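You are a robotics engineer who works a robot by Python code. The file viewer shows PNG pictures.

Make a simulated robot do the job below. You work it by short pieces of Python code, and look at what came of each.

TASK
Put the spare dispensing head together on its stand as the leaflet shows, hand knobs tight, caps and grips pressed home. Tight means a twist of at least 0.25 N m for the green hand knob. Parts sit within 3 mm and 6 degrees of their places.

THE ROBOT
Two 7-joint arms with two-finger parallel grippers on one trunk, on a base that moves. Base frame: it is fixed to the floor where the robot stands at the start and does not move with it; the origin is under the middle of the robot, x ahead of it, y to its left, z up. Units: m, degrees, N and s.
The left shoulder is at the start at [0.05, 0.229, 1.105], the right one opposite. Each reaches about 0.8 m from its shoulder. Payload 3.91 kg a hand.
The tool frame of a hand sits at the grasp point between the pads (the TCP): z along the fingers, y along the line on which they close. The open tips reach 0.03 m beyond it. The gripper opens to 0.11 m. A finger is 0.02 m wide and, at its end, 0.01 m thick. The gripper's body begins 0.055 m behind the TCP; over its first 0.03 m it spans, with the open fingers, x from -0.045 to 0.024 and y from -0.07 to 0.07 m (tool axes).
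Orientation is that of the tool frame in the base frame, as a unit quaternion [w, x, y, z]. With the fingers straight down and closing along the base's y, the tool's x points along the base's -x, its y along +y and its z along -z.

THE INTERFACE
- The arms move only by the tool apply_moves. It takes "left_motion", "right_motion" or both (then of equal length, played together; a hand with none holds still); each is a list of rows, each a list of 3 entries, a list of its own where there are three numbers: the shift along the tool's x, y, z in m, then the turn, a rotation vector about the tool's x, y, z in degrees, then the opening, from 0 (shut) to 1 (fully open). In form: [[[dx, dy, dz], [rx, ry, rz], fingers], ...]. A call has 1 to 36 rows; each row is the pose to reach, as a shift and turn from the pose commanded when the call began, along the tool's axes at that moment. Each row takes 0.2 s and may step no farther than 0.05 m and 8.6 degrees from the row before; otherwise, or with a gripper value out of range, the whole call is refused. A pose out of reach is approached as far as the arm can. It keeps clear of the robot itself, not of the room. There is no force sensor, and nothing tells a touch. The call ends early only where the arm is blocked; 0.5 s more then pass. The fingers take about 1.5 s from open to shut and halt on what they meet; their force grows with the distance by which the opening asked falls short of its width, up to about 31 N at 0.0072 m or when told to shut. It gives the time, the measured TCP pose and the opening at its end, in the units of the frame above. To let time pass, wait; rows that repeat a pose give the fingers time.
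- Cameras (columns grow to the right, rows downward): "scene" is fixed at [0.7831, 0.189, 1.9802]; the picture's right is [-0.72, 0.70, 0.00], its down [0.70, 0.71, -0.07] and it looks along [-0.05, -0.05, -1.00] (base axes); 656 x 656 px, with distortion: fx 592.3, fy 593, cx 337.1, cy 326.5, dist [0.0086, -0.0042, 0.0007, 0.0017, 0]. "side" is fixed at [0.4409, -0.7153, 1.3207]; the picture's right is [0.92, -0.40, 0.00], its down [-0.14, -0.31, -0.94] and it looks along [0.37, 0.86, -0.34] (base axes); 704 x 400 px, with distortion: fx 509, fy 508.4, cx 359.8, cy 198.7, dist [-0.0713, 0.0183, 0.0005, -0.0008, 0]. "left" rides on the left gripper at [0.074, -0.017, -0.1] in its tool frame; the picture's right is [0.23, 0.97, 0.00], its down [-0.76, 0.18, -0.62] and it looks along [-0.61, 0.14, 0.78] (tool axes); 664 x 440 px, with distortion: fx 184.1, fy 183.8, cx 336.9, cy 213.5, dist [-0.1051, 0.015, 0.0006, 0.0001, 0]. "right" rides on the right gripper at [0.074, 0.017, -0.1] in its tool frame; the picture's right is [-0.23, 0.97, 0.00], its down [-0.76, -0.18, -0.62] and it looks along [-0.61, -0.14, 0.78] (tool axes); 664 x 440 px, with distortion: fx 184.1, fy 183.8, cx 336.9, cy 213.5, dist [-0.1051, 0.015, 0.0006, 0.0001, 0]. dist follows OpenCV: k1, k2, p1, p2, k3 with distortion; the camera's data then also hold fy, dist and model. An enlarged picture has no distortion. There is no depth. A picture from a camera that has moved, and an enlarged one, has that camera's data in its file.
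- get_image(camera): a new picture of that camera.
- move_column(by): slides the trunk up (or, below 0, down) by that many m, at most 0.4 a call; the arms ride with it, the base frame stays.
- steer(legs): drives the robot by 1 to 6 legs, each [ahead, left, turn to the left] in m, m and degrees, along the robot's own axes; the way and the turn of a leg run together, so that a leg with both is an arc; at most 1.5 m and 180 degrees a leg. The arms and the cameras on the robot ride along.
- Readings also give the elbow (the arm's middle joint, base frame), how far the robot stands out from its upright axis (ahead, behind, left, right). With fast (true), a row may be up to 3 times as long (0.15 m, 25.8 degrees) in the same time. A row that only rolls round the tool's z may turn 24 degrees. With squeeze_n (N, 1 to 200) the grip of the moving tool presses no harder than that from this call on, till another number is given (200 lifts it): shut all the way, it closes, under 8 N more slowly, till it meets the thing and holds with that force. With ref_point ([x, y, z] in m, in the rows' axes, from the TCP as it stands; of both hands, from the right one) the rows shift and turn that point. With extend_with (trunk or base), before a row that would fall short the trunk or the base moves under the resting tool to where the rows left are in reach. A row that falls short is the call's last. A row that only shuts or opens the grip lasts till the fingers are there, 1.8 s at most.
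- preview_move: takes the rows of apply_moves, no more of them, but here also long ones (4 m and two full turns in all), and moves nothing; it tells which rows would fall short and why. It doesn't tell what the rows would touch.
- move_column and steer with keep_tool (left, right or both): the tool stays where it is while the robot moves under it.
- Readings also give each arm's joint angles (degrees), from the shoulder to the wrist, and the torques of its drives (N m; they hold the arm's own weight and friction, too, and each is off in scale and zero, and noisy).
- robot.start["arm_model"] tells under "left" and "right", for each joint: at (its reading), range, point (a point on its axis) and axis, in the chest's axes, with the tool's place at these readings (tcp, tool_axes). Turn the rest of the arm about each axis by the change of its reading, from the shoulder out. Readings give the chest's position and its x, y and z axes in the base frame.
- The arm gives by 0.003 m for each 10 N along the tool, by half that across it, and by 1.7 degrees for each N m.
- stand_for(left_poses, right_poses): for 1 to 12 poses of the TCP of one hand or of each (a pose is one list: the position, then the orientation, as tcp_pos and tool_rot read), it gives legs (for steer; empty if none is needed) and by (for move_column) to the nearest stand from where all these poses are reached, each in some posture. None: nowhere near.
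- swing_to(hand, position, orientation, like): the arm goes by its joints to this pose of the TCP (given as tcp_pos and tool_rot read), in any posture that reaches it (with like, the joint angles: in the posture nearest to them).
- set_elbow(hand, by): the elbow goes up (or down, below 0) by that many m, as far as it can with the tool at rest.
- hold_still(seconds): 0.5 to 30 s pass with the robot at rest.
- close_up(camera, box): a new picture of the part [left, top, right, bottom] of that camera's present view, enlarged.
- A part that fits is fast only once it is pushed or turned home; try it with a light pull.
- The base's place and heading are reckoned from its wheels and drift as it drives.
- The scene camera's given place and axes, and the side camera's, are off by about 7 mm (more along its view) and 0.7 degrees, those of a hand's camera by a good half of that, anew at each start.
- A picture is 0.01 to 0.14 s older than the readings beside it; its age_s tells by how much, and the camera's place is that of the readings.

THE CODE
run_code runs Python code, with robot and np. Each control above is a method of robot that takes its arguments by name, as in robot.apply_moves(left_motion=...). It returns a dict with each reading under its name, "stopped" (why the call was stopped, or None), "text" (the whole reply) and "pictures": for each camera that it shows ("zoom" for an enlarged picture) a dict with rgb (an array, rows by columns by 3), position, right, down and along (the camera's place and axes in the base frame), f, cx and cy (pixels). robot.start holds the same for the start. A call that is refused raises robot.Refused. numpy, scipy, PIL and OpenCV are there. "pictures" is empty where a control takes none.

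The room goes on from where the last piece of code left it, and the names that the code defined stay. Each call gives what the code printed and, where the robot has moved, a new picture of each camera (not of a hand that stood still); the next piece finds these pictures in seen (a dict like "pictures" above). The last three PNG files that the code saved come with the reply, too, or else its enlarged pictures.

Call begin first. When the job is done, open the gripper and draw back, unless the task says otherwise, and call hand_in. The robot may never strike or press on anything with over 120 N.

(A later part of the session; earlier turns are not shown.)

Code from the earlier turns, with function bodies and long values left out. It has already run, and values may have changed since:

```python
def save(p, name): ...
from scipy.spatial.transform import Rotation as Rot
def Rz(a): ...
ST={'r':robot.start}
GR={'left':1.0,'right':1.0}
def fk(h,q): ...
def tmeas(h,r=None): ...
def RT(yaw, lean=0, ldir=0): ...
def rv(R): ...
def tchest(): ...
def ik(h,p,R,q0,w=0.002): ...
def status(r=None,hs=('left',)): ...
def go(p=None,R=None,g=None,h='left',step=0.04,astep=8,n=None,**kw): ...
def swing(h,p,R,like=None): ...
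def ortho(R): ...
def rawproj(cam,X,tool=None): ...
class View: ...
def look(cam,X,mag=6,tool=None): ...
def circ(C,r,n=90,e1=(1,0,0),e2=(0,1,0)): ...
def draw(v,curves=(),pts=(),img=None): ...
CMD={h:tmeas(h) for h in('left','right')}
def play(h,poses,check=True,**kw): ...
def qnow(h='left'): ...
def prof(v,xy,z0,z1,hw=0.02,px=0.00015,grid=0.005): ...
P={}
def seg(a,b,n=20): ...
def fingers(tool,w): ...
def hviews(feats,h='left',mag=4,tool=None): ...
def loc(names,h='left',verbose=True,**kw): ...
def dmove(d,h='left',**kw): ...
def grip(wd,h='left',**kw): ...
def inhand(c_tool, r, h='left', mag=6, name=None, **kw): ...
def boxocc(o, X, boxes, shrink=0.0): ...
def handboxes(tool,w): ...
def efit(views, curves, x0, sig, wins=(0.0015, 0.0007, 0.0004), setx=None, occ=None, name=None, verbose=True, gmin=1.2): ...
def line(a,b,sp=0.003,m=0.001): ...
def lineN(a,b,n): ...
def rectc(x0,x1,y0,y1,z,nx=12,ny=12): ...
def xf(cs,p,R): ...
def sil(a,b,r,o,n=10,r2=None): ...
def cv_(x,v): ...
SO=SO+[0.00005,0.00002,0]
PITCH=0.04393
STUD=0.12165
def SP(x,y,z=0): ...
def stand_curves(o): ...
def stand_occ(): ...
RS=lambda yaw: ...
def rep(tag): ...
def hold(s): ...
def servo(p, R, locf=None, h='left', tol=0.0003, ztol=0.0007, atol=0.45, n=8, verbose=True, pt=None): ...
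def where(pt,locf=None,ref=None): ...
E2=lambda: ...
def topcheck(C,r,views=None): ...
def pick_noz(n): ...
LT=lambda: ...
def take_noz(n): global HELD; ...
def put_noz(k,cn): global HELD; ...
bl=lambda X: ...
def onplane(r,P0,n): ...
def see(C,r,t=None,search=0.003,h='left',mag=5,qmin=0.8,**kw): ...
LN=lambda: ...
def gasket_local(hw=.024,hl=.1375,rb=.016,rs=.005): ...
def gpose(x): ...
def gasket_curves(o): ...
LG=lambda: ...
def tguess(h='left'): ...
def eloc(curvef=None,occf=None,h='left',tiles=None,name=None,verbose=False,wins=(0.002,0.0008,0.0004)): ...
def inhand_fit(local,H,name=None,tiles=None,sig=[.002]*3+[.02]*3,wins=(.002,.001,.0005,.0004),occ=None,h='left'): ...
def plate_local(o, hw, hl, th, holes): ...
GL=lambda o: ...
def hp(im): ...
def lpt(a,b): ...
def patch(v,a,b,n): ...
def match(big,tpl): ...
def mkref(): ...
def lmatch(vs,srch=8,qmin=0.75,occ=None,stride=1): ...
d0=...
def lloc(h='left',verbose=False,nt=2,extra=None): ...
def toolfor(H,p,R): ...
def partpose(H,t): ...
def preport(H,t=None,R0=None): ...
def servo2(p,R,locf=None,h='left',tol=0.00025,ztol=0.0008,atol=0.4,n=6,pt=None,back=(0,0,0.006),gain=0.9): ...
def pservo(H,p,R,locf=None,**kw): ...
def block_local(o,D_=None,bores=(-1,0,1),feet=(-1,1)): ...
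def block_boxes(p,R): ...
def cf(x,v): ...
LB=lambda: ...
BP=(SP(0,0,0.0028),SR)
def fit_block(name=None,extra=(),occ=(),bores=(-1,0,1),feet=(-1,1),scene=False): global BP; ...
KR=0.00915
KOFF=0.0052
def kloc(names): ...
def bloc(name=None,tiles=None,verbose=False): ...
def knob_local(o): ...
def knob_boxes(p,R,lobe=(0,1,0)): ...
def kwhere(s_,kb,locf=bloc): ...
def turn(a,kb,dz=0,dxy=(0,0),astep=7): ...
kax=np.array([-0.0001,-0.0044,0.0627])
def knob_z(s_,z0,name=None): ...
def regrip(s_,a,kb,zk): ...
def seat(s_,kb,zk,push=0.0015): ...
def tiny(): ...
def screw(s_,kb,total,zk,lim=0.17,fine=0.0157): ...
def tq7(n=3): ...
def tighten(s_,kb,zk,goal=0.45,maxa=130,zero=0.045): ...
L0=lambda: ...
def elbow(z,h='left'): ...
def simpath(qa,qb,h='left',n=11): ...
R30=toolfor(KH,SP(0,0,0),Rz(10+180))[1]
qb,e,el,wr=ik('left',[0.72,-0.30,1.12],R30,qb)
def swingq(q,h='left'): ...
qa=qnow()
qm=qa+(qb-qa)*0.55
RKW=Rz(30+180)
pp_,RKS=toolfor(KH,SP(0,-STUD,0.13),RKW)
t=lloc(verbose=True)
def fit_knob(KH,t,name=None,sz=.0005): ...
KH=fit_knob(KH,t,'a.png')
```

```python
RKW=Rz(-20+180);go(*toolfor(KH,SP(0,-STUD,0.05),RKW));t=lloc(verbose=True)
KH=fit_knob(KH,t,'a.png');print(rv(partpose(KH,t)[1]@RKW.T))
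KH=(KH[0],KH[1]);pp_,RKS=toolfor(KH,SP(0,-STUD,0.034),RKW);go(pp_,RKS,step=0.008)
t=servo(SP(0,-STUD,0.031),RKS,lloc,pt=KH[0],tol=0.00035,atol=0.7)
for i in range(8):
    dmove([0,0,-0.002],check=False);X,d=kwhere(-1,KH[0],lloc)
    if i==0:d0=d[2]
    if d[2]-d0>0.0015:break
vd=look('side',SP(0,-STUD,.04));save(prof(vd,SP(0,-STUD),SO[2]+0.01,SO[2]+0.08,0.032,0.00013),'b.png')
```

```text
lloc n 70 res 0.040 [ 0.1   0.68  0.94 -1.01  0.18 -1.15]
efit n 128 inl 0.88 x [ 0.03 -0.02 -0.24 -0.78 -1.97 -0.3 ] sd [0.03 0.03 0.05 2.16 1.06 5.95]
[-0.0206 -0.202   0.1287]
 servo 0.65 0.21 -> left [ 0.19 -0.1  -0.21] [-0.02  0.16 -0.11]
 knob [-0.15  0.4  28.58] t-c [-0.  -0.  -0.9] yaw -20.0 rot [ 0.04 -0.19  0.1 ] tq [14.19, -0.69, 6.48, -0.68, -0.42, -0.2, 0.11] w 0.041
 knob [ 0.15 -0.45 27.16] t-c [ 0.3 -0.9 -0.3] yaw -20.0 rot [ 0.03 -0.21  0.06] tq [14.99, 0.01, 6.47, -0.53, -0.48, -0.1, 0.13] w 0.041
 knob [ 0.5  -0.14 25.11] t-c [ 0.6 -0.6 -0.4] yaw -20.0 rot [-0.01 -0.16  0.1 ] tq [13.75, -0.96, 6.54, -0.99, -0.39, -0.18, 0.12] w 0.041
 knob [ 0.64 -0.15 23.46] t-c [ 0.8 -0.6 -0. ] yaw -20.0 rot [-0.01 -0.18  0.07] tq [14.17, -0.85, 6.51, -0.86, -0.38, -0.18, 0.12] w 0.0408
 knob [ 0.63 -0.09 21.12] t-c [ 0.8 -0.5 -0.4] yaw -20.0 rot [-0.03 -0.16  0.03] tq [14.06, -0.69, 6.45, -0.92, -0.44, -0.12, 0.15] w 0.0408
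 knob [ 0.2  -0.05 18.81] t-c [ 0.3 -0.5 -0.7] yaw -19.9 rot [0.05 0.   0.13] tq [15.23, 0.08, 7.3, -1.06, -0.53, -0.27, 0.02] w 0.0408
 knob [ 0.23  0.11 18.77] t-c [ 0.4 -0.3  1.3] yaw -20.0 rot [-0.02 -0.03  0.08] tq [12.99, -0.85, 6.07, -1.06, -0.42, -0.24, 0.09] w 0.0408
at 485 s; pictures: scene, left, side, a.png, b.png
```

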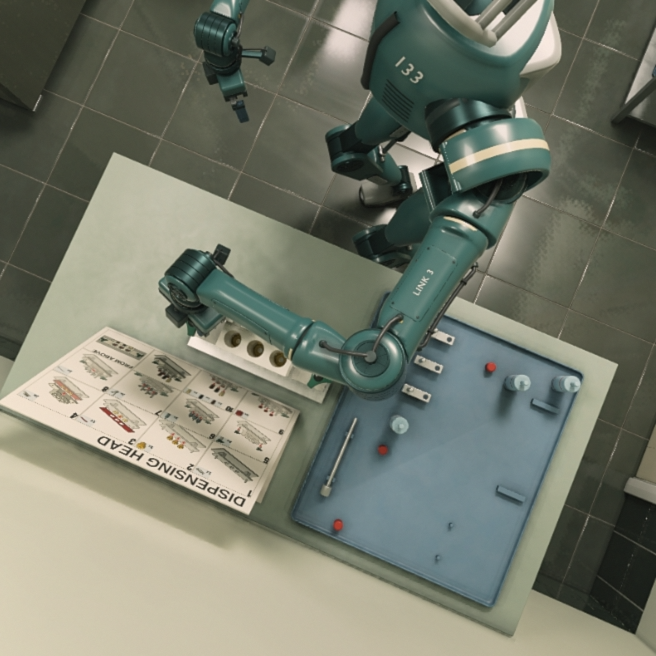

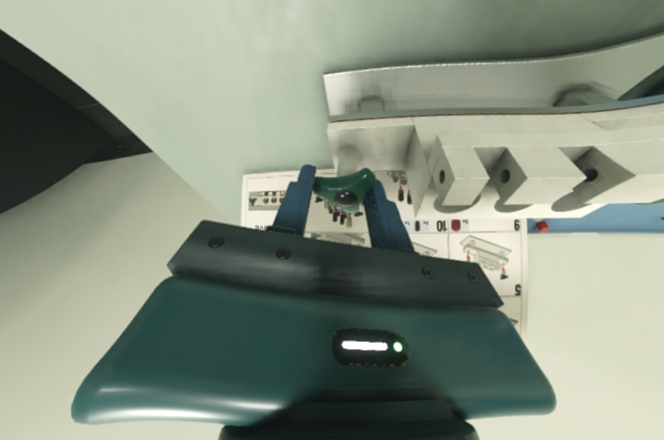

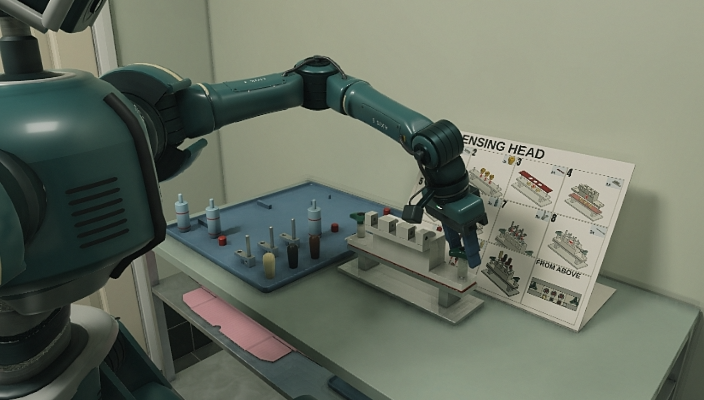

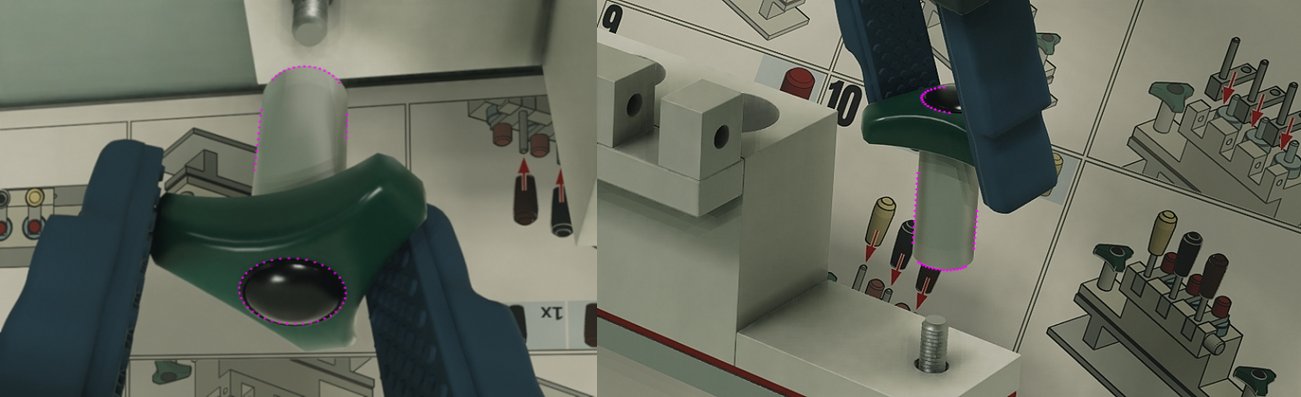

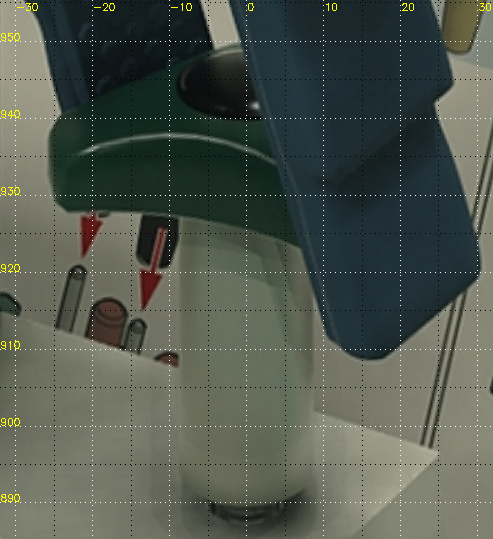

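```python
grip(0.050);p,R=CMD['left'];go(p-R[:,2]*0.04,step=0.01);HELD=[]
kaxR=np.array([-0.0001,0.0049,0.0627]);zk=0.0187
go(SP(0,-STUD,zk+0.04)-RT(0)@kaxR,RT(0));p0=SP(0,-STUD,zk+0.03)
play('left',[(p0-RT(y)@kaxR,RT(y),GR['left']) for y in np.linspace(0,220,30)]);status()
t=bloc(verbose=True,name='a.png');t2=lloc(verbose=True);print((t[0]-t2[0])*1e3)
t=servo(SP(0,-STUD,zk+0.026),RT(220),bloc,pt=kaxR,tol=0.0006,atol=0.6,n=3)
C=SP(0,-STUD,zk+0.0502);see(C,KR,qmin=0.5);save(draw(ST['sv'],[circ(C,KR,20)]+[seg(C-[0,0,.006],C+[.025*np.cos(np.radians(a)),.025*np.sin(np.radians(a)),-.006],10) for a in(250,10,130)]),'b.png')
```

```text
left t 495.4 p [ 0.814  -0.403   0.9878] err mm [-1.1  0.9  1.1] deg [-0.23 -0.03  0.02] w 0.0499 
   q [108.0, 40.7, -116.7, 78.4, -73.4, 78.6, 122.9] tq [15.2, -1.4, 5.69, -1.25, -0.14, -0.07, 0.12] chz 1.1621 elb [ 0.76 -0.11  1.23]
efit n 397 inl 0.70 x [ 0.86 -0.14 -1.16  0.95  1.7  -1.02] sd [0.06 0.03 0.08 0.71 0.65 0.47]
lloc n 176 res 0.036 [ 0.47 -0.14 -0.98  2.13  0.71 -2.5 ]
[0.1754 0.0355 0.1084]
 servo 0.92 0.34 0.54 -> left [ 0.47 -0.26 -0.22] [ 0.01 -0.03  0.26]
 see [0.14 0.02 0.  ] r 9.2 q 1.0
at 496 s; pictures: scene, left, side, a.png, b.png
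```

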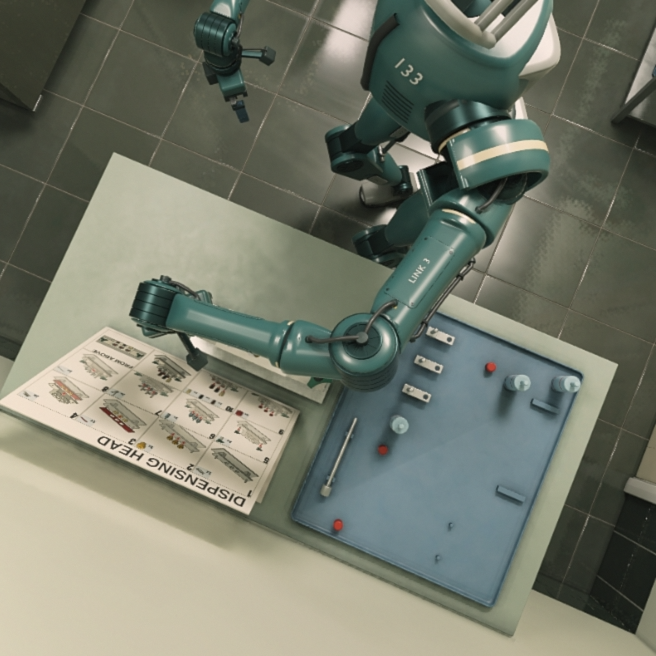

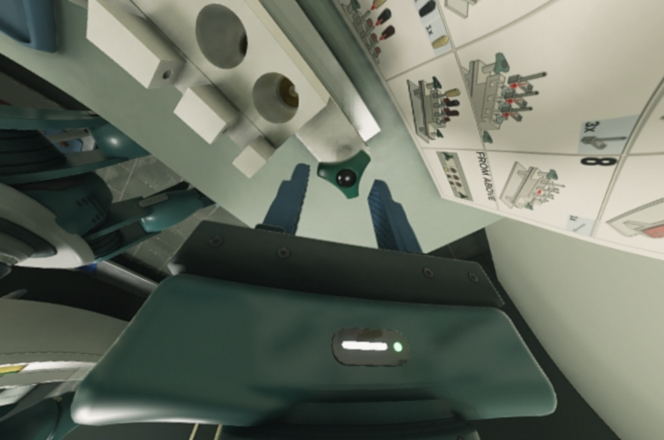

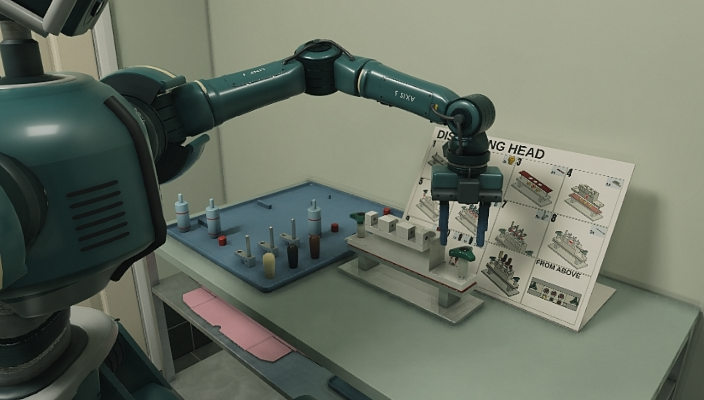

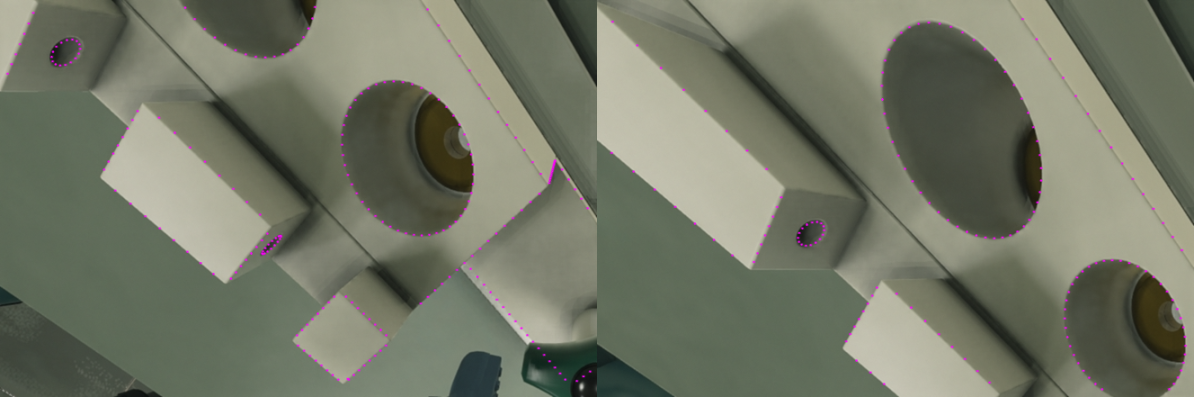

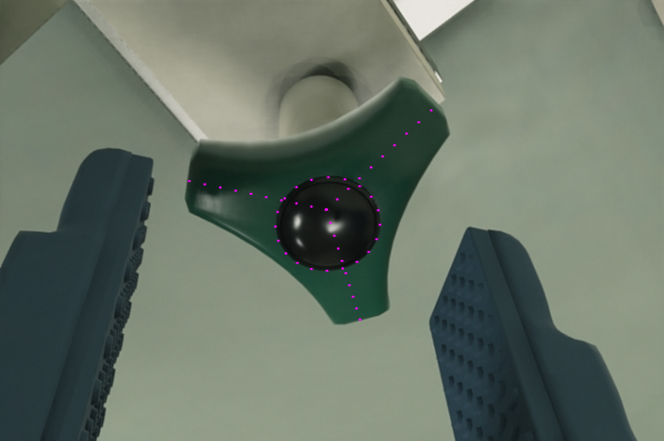

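```python
seat(-1,kaxR,zk,push=0.0015);zk,dn,tight=screw(-1,kaxR,240,zk)
z=knob_z(-1,zk)/1e3;print(z)
if z<0.0185:
    zk=z
    for i in range(4):
        regrip(-1,240,kaxR,zk);seat(-1,kaxR,zk,push=0.001);zk,dn,tight=screw(-1,kaxR,240,zk)
        if tight:break
tiny();status()
```

```text
servo 0.33 1.00 0.53 0.62 -> left [-0.62 -0.06 -0.  ] [0.06 0.07 0.21]
w 0.0407
60 z 18.46 (by pitch 18.49) tq7 [0.04, 0.03, 0.06, 0.05] tq56 [-0.05, 0.85] lag 0.14 w 0.0407
120 z 18.22 (by pitch 18.28) tq7 [0.07, 0.02, 0.01, 0.04] tq56 [-0.63, 0.61] lag 0.11 w 0.0407
180 z 17.97 (by pitch 18.07) tq7 [0.01, 0.04, 0.04, 0.05] tq56 [-0.77, 0.74] lag 0.02 w 0.0407
240 z 17.82 (by pitch 17.87) tq7 [-0.01, 0.02, 0.02, 0.04] tq56 [-0.54, -0.13] lag 0.02 w 0.0407
0.01782
 servo 1.13 0.16 0.16 -> left [ 0.15  0.03 -0.44] [-0.   -0.16  0.37]
 servo 1.42 0.39 -> left [ 0.1  -0.37 -0.43] [0.08 0.05 0.3 ]
w 0.0408
60 z 17.61 (by pitch 17.61) tq7 [0.01, 0.02, 0.01, 0.01] tq56 [-0.08, -0.39] lag 0.02 w 0.0408
120 z 17.42 (by pitch 17.40) tq7 [0.06, 0.0, 0.05, 0.12] tq56 [-0.42, -0.3] lag -0.14 w 0.0408
180 z 17.2 (by pitch 17.19) tq7 [0.03, 0.02, 0.03, 0.03] tq56 [-0.76, -0.41] lag -0.08 w 0.0408
240 z 16.94 (by pitch 16.99) tq7 [0.05, 0.03, 0.04, -0.01] tq56 [-0.51, -0.8] lag 0.14 w 0.0408
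 servo 0.96 0.96 0.84 0.53 -> left [-0.5  -0.17 -0.32] [-0.08  0.09  0.24]
 servo 0.28 0.17 -> left [-0.17  0.05 -0.12] [-0.17  0.19  0.26]
w 0.0407
60 z 16.72 (by pitch 16.78) tq7 [0.04, 0.05, 0.06, 0.03] tq56 [-0.41, 0.5] lag -0.32 w 0.0407
120 z 16.53 (by pitch 16.57) tq7 [0.05, 0.03, 0.14, 0.03] tq56 [-0.57, 0.28] lag -0.24 w 0.0407
180 z 16.31 (by pitch 16.36) tq7 [0.07, 0.04, 0.01, 0.06] tq56 [-0.41, 0.1] lag 0.17 w 0.0407
240 z 16.12 (by pitch 16.15) tq7 [0.02, 0.03, 0.06, 0.02] tq56 [-0.37, -0.04] lag 0.14 w 0.0407
 servo 0.47 0.69 0.25 -> left [-0.19  0.16  0.4 ] [-0.38 -0.27  0.23]
 servo 0.47 0.78 0.55 0.40 -> left [-0.36  0.18  0.13] [-0.2   0.01  0.18]
w 0.0408
60 z 14.24 (by pitch 15.94) tq7 [0.02, 0.05, 0.04, 0.02] tq56 [-0.16, -0.48] lag 0.02 w 0.0408
120 z 14.15 (by pitch 15.74) tq7 [0.06, 0.05, 0.1, 0.1] tq56 [-0.56, -0.07] lag 0.01 w 0.0408
183 z 14.62 (by pitch 15.52) tq7 [0.03, 0.04, 0.04, -0.01, 0.06, 0.02, 0.01, 0.04, 0.01, 0.08, 0.04, -0.02, 0.02] tq56 [-0.5, 0.22] lag 0.09 w 0.0408
240 z 13.84 (by pitch 15.32) tq7 [0.02, 0.02, 0.02, 0.02, 0.01, 0.02, 0.03, 0.02, 0.04, 0.04, 0.01, 0.07, -0.02, 0.0, 0.0] tq56 [-0.98, -0.31] lag 0.02 w 0.0408
 servo 1.42 0.56 -> left [0.35 0.44 0.39] [-0.07 -0.11  0.21]
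 servo 0.83 0.65 1.07 0.64 -> left [-0.63  0.11  0.18] [0.18 0.01 0.09]
w 0.0406
60 z 13.64 (by pitch 15.11) tq7 [0.05, 0.04, 0.05, 0.05, 0.0, 0.03, 0.0, 0.04, 0.01, 0.04, 0.02, 0.02, 0.03, 0.0, 0.01] tq56 [0.24, 0.79] lag -0.09 w 0.0406
120 z 14.94 (by pitch 14.90) tq7 [0.1, 0.01, 0.01, 0.03, 0.04, 0.04, 0.02, 0.0, 0.0, 0.0, 0.01, 0.0, -0.04, -0.02, -0.06] tq56 [0.18, 0.65] lag 0.11 w 0.0406
152 z 14.92 (by pitch 14.79) tq7 [-0.05, -0.06, -0.06, -0.05, -0.08, -0.11, -0.1, -0.15] tq56 [0.16, 0.97] lag 0.39 w 0.0406
torque
left t 628.8 p [ 0.8216 -0.4108  0.9549] err mm [-0.4 -1.3  0.1] deg [-0.11 -0.04  0.39] w 0.0406 
   q [102.7, 39.9, -112.9, 75.0, -76.6, 78.6, -29.7] tq [14.16, 0.31, 4.93, 0.19, 0.16, 0.97, -0.15] chz 1.1513 elb [ 0.76 -0.12  1.2 ]
at 629 s; pictures: scene, left, side, z.png
```

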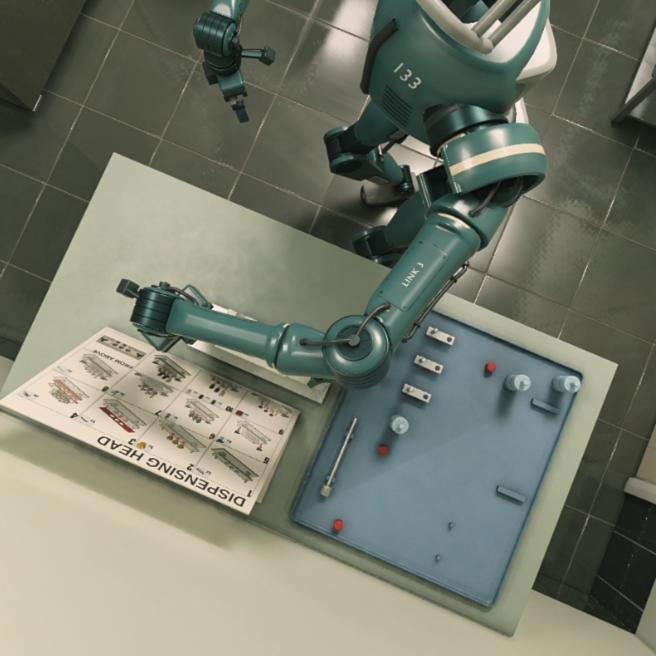

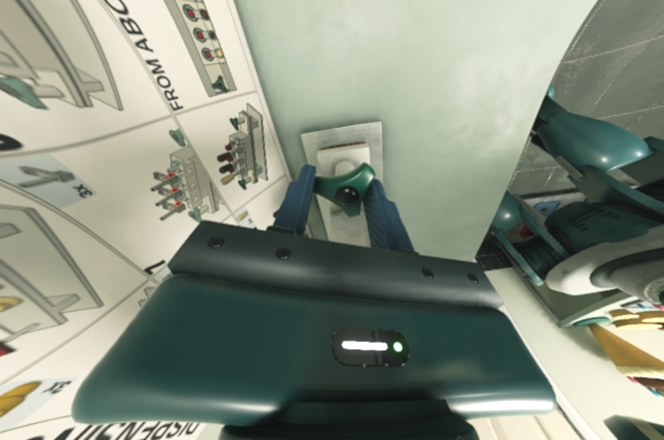

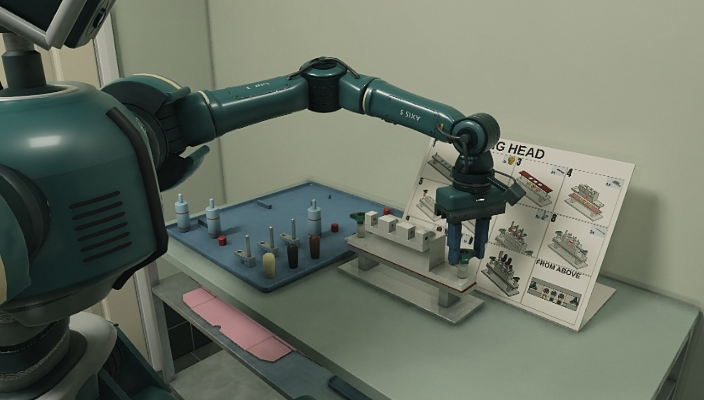

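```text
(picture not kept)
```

```python
zk=tighten(-1,kaxR,zk,goal=0.48,maxa=120,zero=0.03)
a=[]
for i in range(6):
    go(check=False);a.append(round(0.03-ST['r']['left_joint torques'][6],2))
print(a,'lag',rv(tmeas('left')[1]@CMD['left'][1].T));status()
fit_block()
C,v=inhand([0,0.0049,0.0122],KR,name='a.png')
```

```text
104 [0.18, 0.17, 0.15, 0.2, 0.26, 0.27, 0.23, 0.26, 0.24, 0.22, 0.32, 0.36, 0.33, 0.35, 0.34, 0.36, 0.36, 0.42, 0.42, 0.44, 0.46, 0.47, 0.44, 0.46, 0.5, 0.5] w 0.0406 lag 1.10
[0.41, 0.35, 0.26, 0.2, 0.19, 0.15] lag [0.112  0.2    0.1741]
left t 644.4 p [ 0.814  -0.412   0.9529] err mm [-0.5 -0.4 -1.6] deg [0.11 0.2  0.17] w 0.0406 
   q [98.6, 40.8, -106.1, 76.2, -80.9, 81.6, -132.0] tq [15.24, 1.21, 5.45, -1.77, -0.79, 0.09, -0.12] chz 1.1533 elb [ 0.77 -0.12  1.18]
efit n 788 inl 0.69 x [ 0.21  0.25 -0.25 -0.45  0.15 -2.06] sd [0.04 0.02 0.02 0.14 0.21 0.24]
block [0.06 0.39 2.41] [ 0.01 -0.07 -0.06]
inhand [ 0.15  4.87 12.2 ] 8.84 0.71
at 644 s; pictures: scene, left, side, a.png
```

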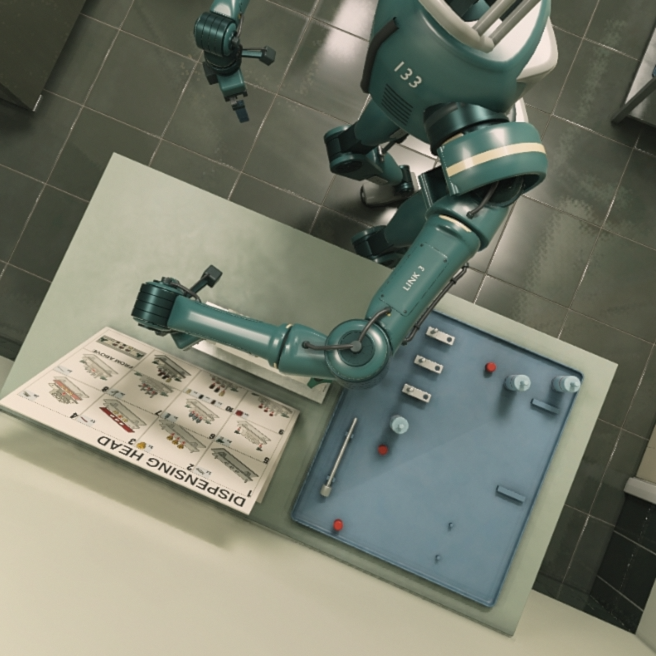

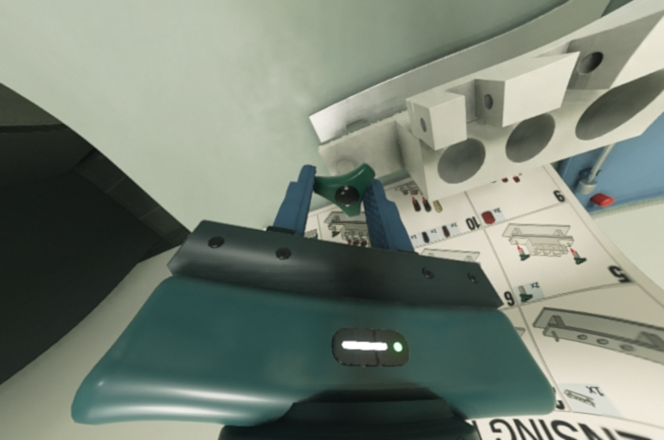

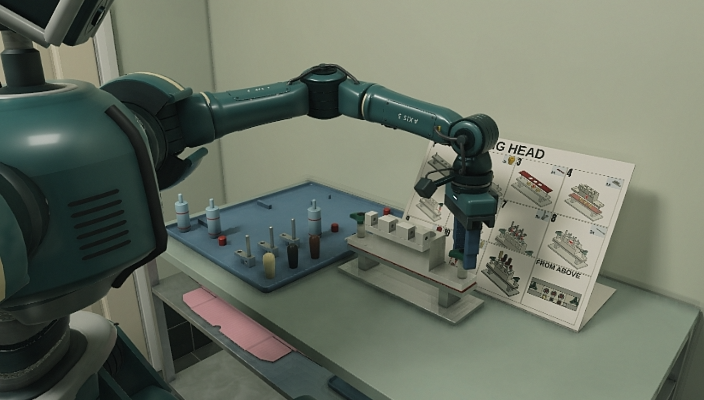

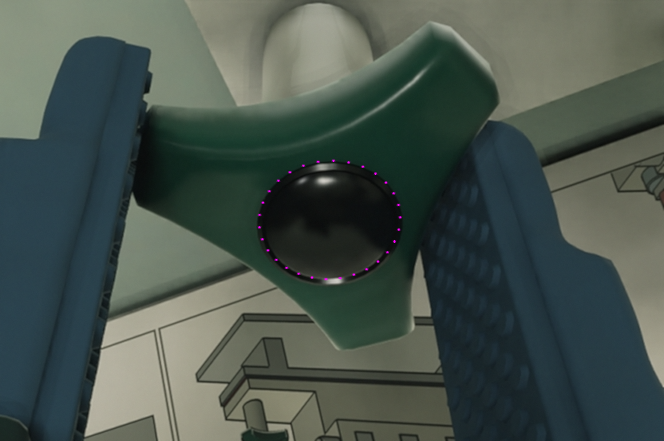

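```python
grip(0.050);dmove([0,0,0.03],step=0.01);dmove([0,0,0.06])
def column(z,keep=None):
    by=z-ST['r']['chest position'][2];kw={'keep_tool':keep} if keep else {}
    r=robot.move_column(by=float(by),**kw);ST['r']=r
    for h in('left','right'):
        if not keep or (keep!='both' and keep!=h): CMD[h]=(CMD[h][0]+[0,0,by],CMD[h][1])
    if r['stopped']: print(r['stopped'])
column(1.19);status()
def lobe_angle(s_,t):
    C=SP(0,s_*STUD,0.0147+0.0502);v=look('left',C,5,t);a=np.radians(np.arange(0,360,1.))
    X=C+np.stack([np.c_[r*np.cos(a),np.sin(a)*r,0*a-0.005] for r in(.018,.020,.022)]);c=v.sample(X)
    g=((c[...,1]>c[...,0]*1.35)&(c[...,1]>c[...,2]*1.08)).sum(0);z=(g*np.exp(3j*a)).sum()
    ph=np.degrees(np.angle(z))/3;print('lobes',ph%120,abs(z)/g.sum());ST['sv']=v;return ph%120
zk=0.0146
go(SP(0,0.0,0.17),RT(50));go(SP(0,STUD,zk+0.05)-RT(130)@kax,RT(130));t=bloc();ph=lobe_angle(1,t)
ps=[ph-90+120*k for k in range(4)];psi=min(ps,key=lambda a:abs(a-140));print(psi)
go(SP(0,STUD,zk+0.026)-RT(psi)@kax,RT(psi),step=0.012);t=servo(SP(0,STUD,zk+0.026),RT(psi),bloc,pt=kax,tol=0.0006,atol=0.6,n=3);lobe_angle(1,t)
save(draw(ST['sv'],fingers(t,.05)),'a.png');status()
```

```text
left t 648.1 p [ 0.8157 -0.4121  1.0793] err mm [ 1.1 -0.6 -3.9] deg [0.11 0.2  0.17] w 0.0495 
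   q [108.0, 39.8, -105.1, 73.7, -75.8, 90.8, -133.5] tq [15.44, -0.76, 6.05, -1.4, 0.01, 0.06, 0.09] chz 1.1889 elb [ 0.76 -0.12  1.26]
lobes 99.57476204107924 0.8037557380876611
129.57476204107923
 servo 1.93 0.93 0.50 -> left [ 0.31 -0.39 -0.04] [ 0.07 -0.18  0.19]
lobes 100.22554536263213 0.8062711906102673
left t 654.9 p [ 0.8122 -0.167   0.9788] err mm [ 2.4  1.  -2.4] deg [-0.09  0.07 -0.2 ] w 0.0495 
   q [110.1, 86.7, -115.1, 113.4, -90.9, 84.9, 26.0] tq [6.46, -3.46, 6.23, 0.3, -0.11, -0.01, 0.15] chz 1.1921 elb [0.72 0.12 1.19]
at 655 s; pictures: scene, right, left, side, a.png
```

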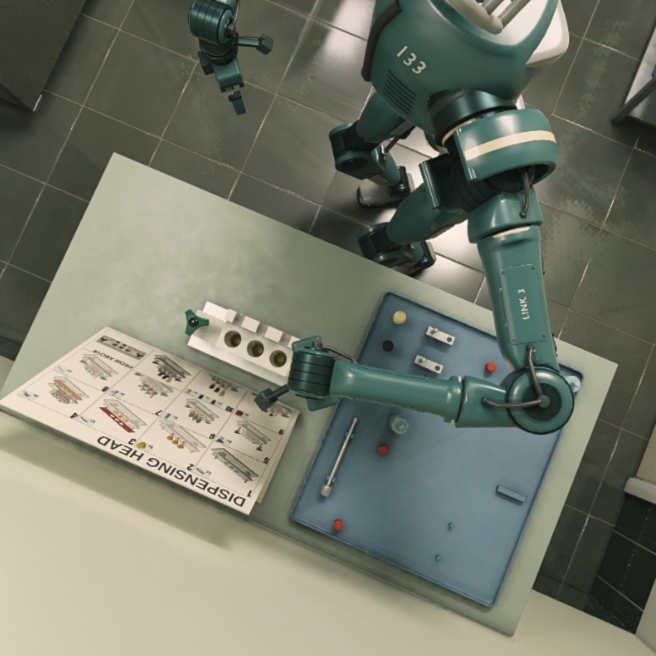

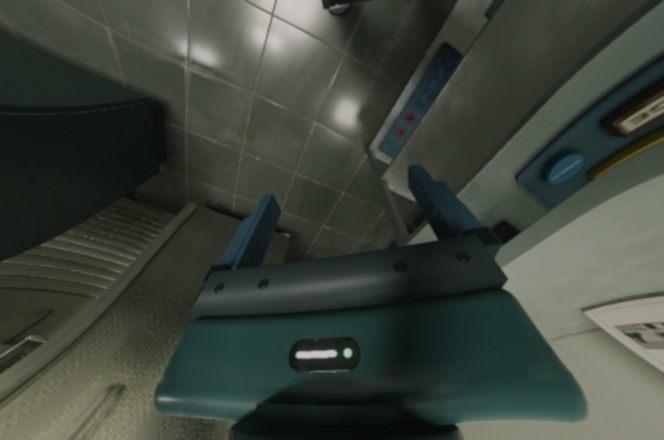

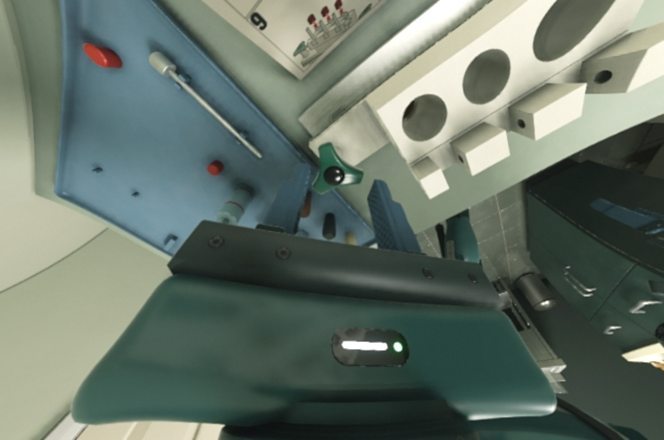

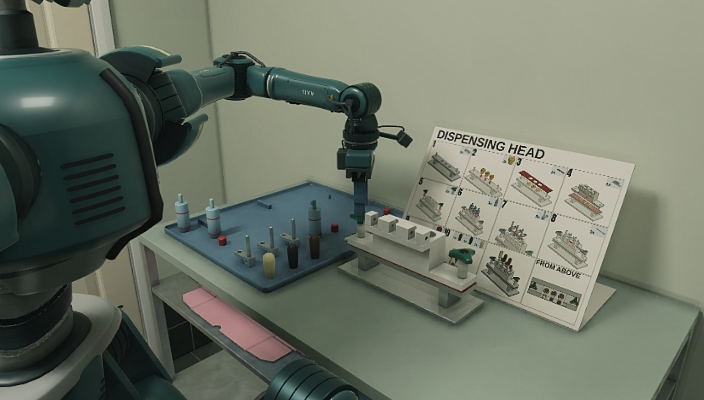

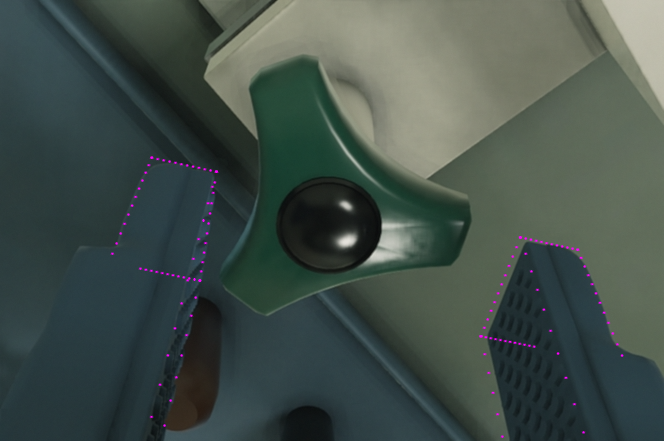

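```python
def resync(h='left'): CMD[h]=(tguess(h)[0],CMD[h][1])
resync();resync('right')
seat(1,kax,zk,push=0.001)
zk=tighten(1,kax,zk,goal=0.49,maxa=100,zero=0.035)
hold(1.5);grip(0.050);dmove([0,0,0.03],step=0.01);t=bloc();PHL=lobe_angle(1,t);dmove([0,0,0.06])
go(SP(-0.01,0.0,0.16),RT(90));fit_block('a.png');status()
```

```text
servo 1.07 0.44 -> left [-0.08  0.44  0.18] [ 0.06 -0.2   0.17]
w 0.0408
28 [0.43, 0.45, 0.45, 0.48, 0.48, 0.48, 0.52] w 0.0408 lag 1.16
lobes 73.15771781729472 0.8061486993223252
efit n 1194 inl 0.71 x [-0.3  -0.    0.17  1.17 -0.62  0.89] sd [0.01 0.01 0.01 0.13 0.19 0.14]
block [-0.25  0.4   2.58] [ 0.08 -0.1  -0.01]
left t 667.4 p [ 0.8041 -0.2896  1.035 ] err mm [-2.5 -3.4 -0.3] deg [0.1  0.06 0.25] w 0.0498 
   q [109.5, 63.5, -108.3, 100.9, -81.7, 87.9, -3.8] tq [11.65, -1.83, 6.57, -0.36, -0.13, -0.14, 0.14] chz 1.1891 elb [0.77 0.01 1.23]
at 667 s; pictures: scene, left, side, a.png
```

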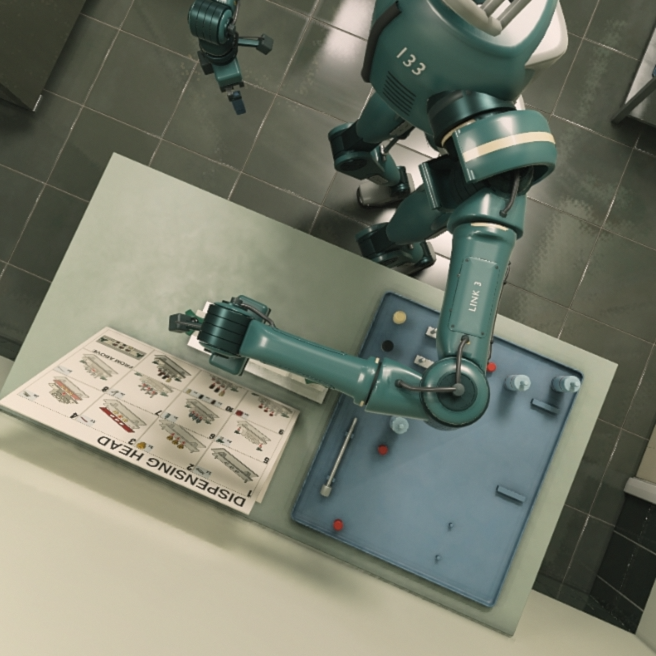

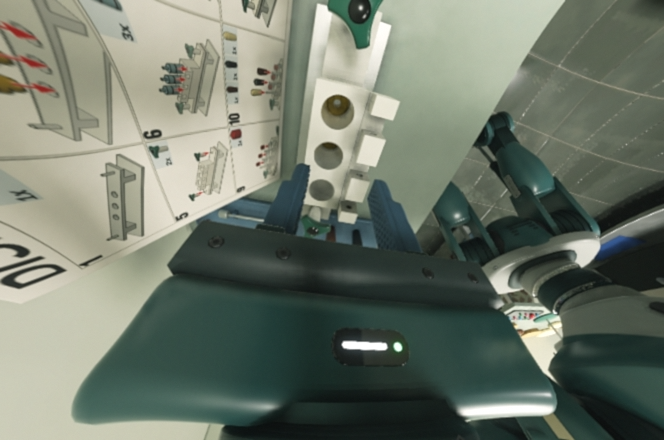

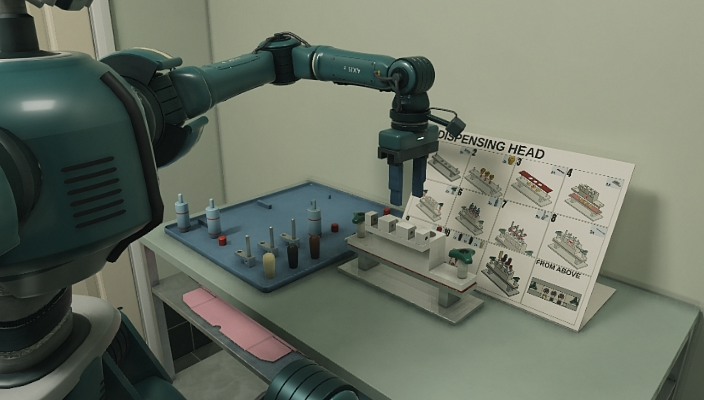

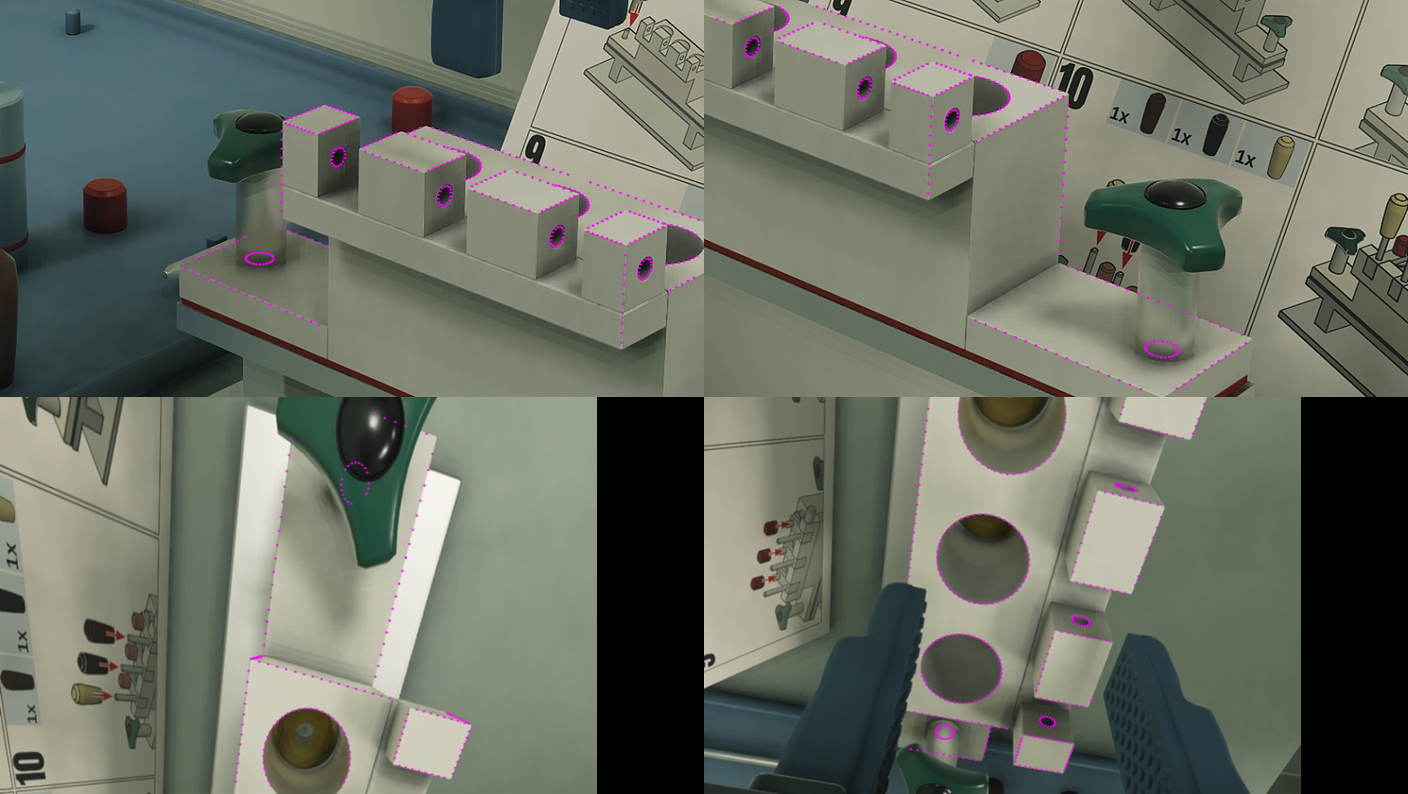

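```python
TZ=0.8256
PD=dict(rb=.01485,hb=.0735,rs=.0044,hs=.0955)
def arc(o,r,z,half=60,n=16,far=False):
    a0=np.arctan2(o[1],o[0])+(np.pi if far else 0);a=a0+np.radians(np.linspace(-half,half,n));return np.c_[r*np.cos(a),r*np.sin(a),0*a+z]
def piston_local(o,d=None):
    d=d or PD
    cs=sil((0,0,.014),(0,0,.046),d['rb'],o,12)+sil((0,0,.053),(0,0,.070),d['rb'],o,8)+sil((0,0,.003),(0,0,.009),d['rb'],o,3)+sil((0,0,d['hb']+.002),(0,0,d['hs']-.002),d['rs'],o,8)
    cs+=[arc(o,d['rb']-.0012,d['hb'],60,16,True),arc(o,d['rs']-.0008,d['hs'],60,8,True),arc(o,d['rb']-.0008,0.0,55,14)]
    return cs
PP={}
for k in('p0','p1','p2'):
    C=np.r_[P[k][:2],TZ];vs=[look('scene',C+[0,0,.05]),look('side',C+[0,0,.05])];o={id(v):v.pose()[0]-C for v in vs}
    x=efit(vs,lambda x,v:xf(piston_local(o[id(v)],dict(zip(PD,x[2:]))),C+[x[0],x[1],0],np.eye(3)),[0,0]+list(PD.values()),[.003,.003,.0003,.001,.0003,.001],wins=(.003,.002,.001,.0005,.0004),name=k+'.png')
    PP[k]=C+[x[0],x[1],0];print(PP[k])
```

```text
efit n 192 inl 0.67 x [ 3.06  2.07 14.96 73.03  4.5  94.53] sd [0.03 0.05 0.02 0.04 0.02 0.06]
[0.8365 0.0071 0.8256]
efit n 200 inl 0.65 x [-1.18  1.78 14.92 73.35  4.45 94.83] sd [0.01 0.02 0.01 0.04 0.02 0.05]
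[0.674  0.1797 0.8256]
efit n 200 inl 0.62 x [ 0.08  0.51 14.9  73.29  4.47 94.85] sd [0.01 0.03 0.01 0.04 0.02 0.05]
[0.639  0.2636 0.8256]
at 667 s; pictures: p0.png, p1.png, p2.png
```

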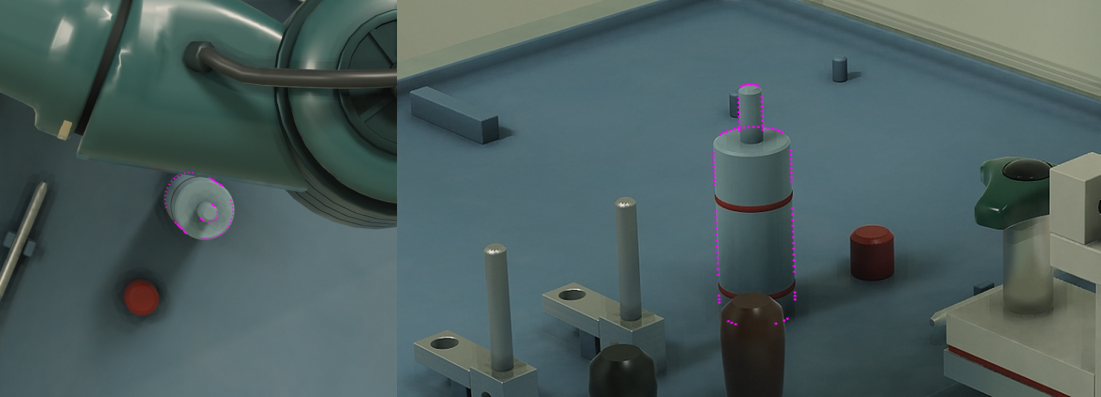

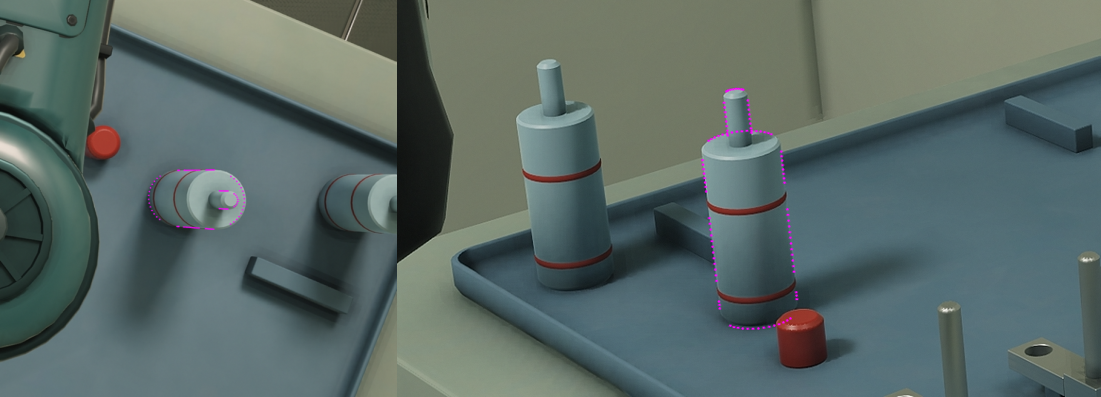

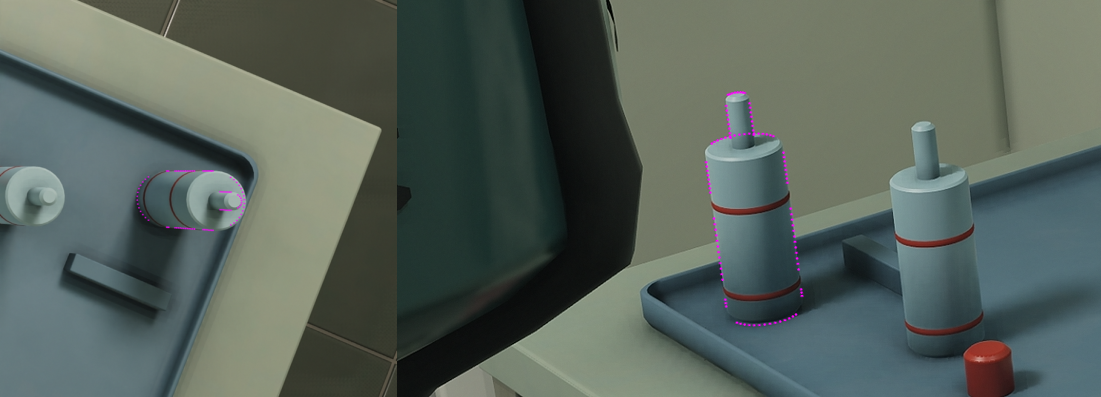

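```python
PD=dict(rb=.01492,hb=.0733,rs=.00447,hs=.09485)
def piston_local(o,d=None):
    d=d or PD
    cs=sil((0,0,.016),(0,0,.046),d['rb'],o,14)+sil((0,0,.054),(0,0,.070),d['rb'],o,10)+sil((0,0,.003),(0,0,.009),d['rb'],o,4)+sil((0,0,d['hb']+.002),(0,0,d['hs']-.002),d['rs'],o,8)
    cs+=[arc(o,d['rb']-.0012,d['hb'],60,16,True),arc(o,d['rs']-.0008,d['hs'],60,8,True)]
    cs+=[arc(o,.0151,z,60,16) for z in RINGS]
    return cs
RINGS=[.0116,.0136,.0494,.0514]
C=PP['p1'];vs=[look('side',C+[0,0,.05])];o=vs[0].pose()[0]-C
x=efit(vs,lambda x,v:xf([arc(o,.0151,z,50,16) for z in x],C,np.eye(3)),RINGS,[.001]*4,wins=(.0008,.0005));RINGS=list(x)
def ploc(C,local,name=None,mag=4,zc=0.05,occ=None):
    t0=tguess();q,_=rawproj('left',C+[0,0,zc],t0);bw,bh=664/mag,440/mag;x0=np.clip(q[0,0]-bw/2,0,664-bw);y0=np.clip(q[0,1]-bh/2,0,440-bh)
    return eloc(lambda o:xf(local(o-C),C,np.eye(3)),occ or (lambda:[]),tiles=[[x0,y0,x0+bw,y0+bh]],name=name)
def take_piston(k,yaw=90):
    global HELD
    C=PP[k];R=RT(yaw);G=C+[0,0,PD['hb']+0.0012+0.03];L=lambda:ploc(C,piston_local)
    go([G[0],G[1],1.03],R,g=0.024/.11);go(G+[0,0,0.04],step=0.02);L();print(ST['efit']);assert ST['efit']['inl']>0.55
    servo(G+[0,0,0.04],R,L,tol=0.0008,ztol=.0015,n=3)
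    dmove([0,0,-0.039],step=0.01);tg=servo2(G,R,L,tol=0.0005,ztol=0.0008,n=4,back=(0,0,.004));print(ST['efit']);assert ST['efit']['inl']>0.55
    w=grip(0,squeeze_n=7);w=grip(0,squeeze_n=200);print('w',w);assert 0.006<w<0.010
    H=(tg[1].T@(C-tg[0]),tg[1].T@np.eye(3));H=(H[0]*[1,0,1]+[0,0.00015,0],np.diag([-1.,1,-1]));print(H[0])
    dmove([0,0,0.02],step=0.006);dmove([0,0,0.15]);HELD=[([0,0,.068],[.016,.016,.038])]
    return H
go([0.81,-0.1,1.06],RT(90))
PH=take_piston('p0');status()
go([0.81,-0.15,1.10]);go(toolfor(PH,SP(0,PITCH,0.095),Rz(90))[0],RS(90));status()
```

```text
efit n 64 inl 1.00 x [11.23 13.84 49.08 51.69] sd [0.03 0.03 0.03 0.03]
{'n': 158, 'inl': 0.5759493670886076, 'sd': array([0.0001, 0.0001, 0.0002, 0.0009, 0.0006, 0.0013])}
 servo 1.75 0.80 -> left [0.05 0.79 0.44] [0.22 0.33 0.17]
 servo 1.85/0.37 0.28/0.43 0.58/0.31 0.61/0.41 0.16/0.26 -> left [ 0.02  0.16 -0.76] [ 0.02 -0.25 -0.08]
{'n': 130, 'inl': 0.676923076923077, 'sd': array([0.    , 0.0001, 0.0002, 0.0008, 0.0007, 0.0013])}
w 0.008
[-0.0002  0.0001  0.1053]
left t 681.8 p [0.8372 0.0043 1.1043] err mm [ 0.3 -3.9  3. ] deg [ 0.1   0.15 -0.19] w 0.008 
   q [90.6, 108.9, -69.6, 106.9, -83.6, 110.4, -40.9] tq [2.79, 0.08, 5.59, -0.39, -0.14, -0.14, 0.12] chz 1.184 elb [0.64 0.2  1.19]
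left t 684.3 p [ 0.815  -0.2465  1.0775] err mm [-1.3 -4.2  1.9] deg [ 0.13 -0.19  0.23] w 0.008 
   q [82.9, 69.8, -66.2, 103.2, -88.6, 107.3, -6.0] tq [9.98, 1.73, 6.6, 0.28, -0.03, -0.15, 0.12] chz 1.1847 elb [0.76 0.04 1.18]
at 684 s; pictures: scene, left, side, 2132_zoom.png, 2134_zoom.png, 2136_zoom.png
```

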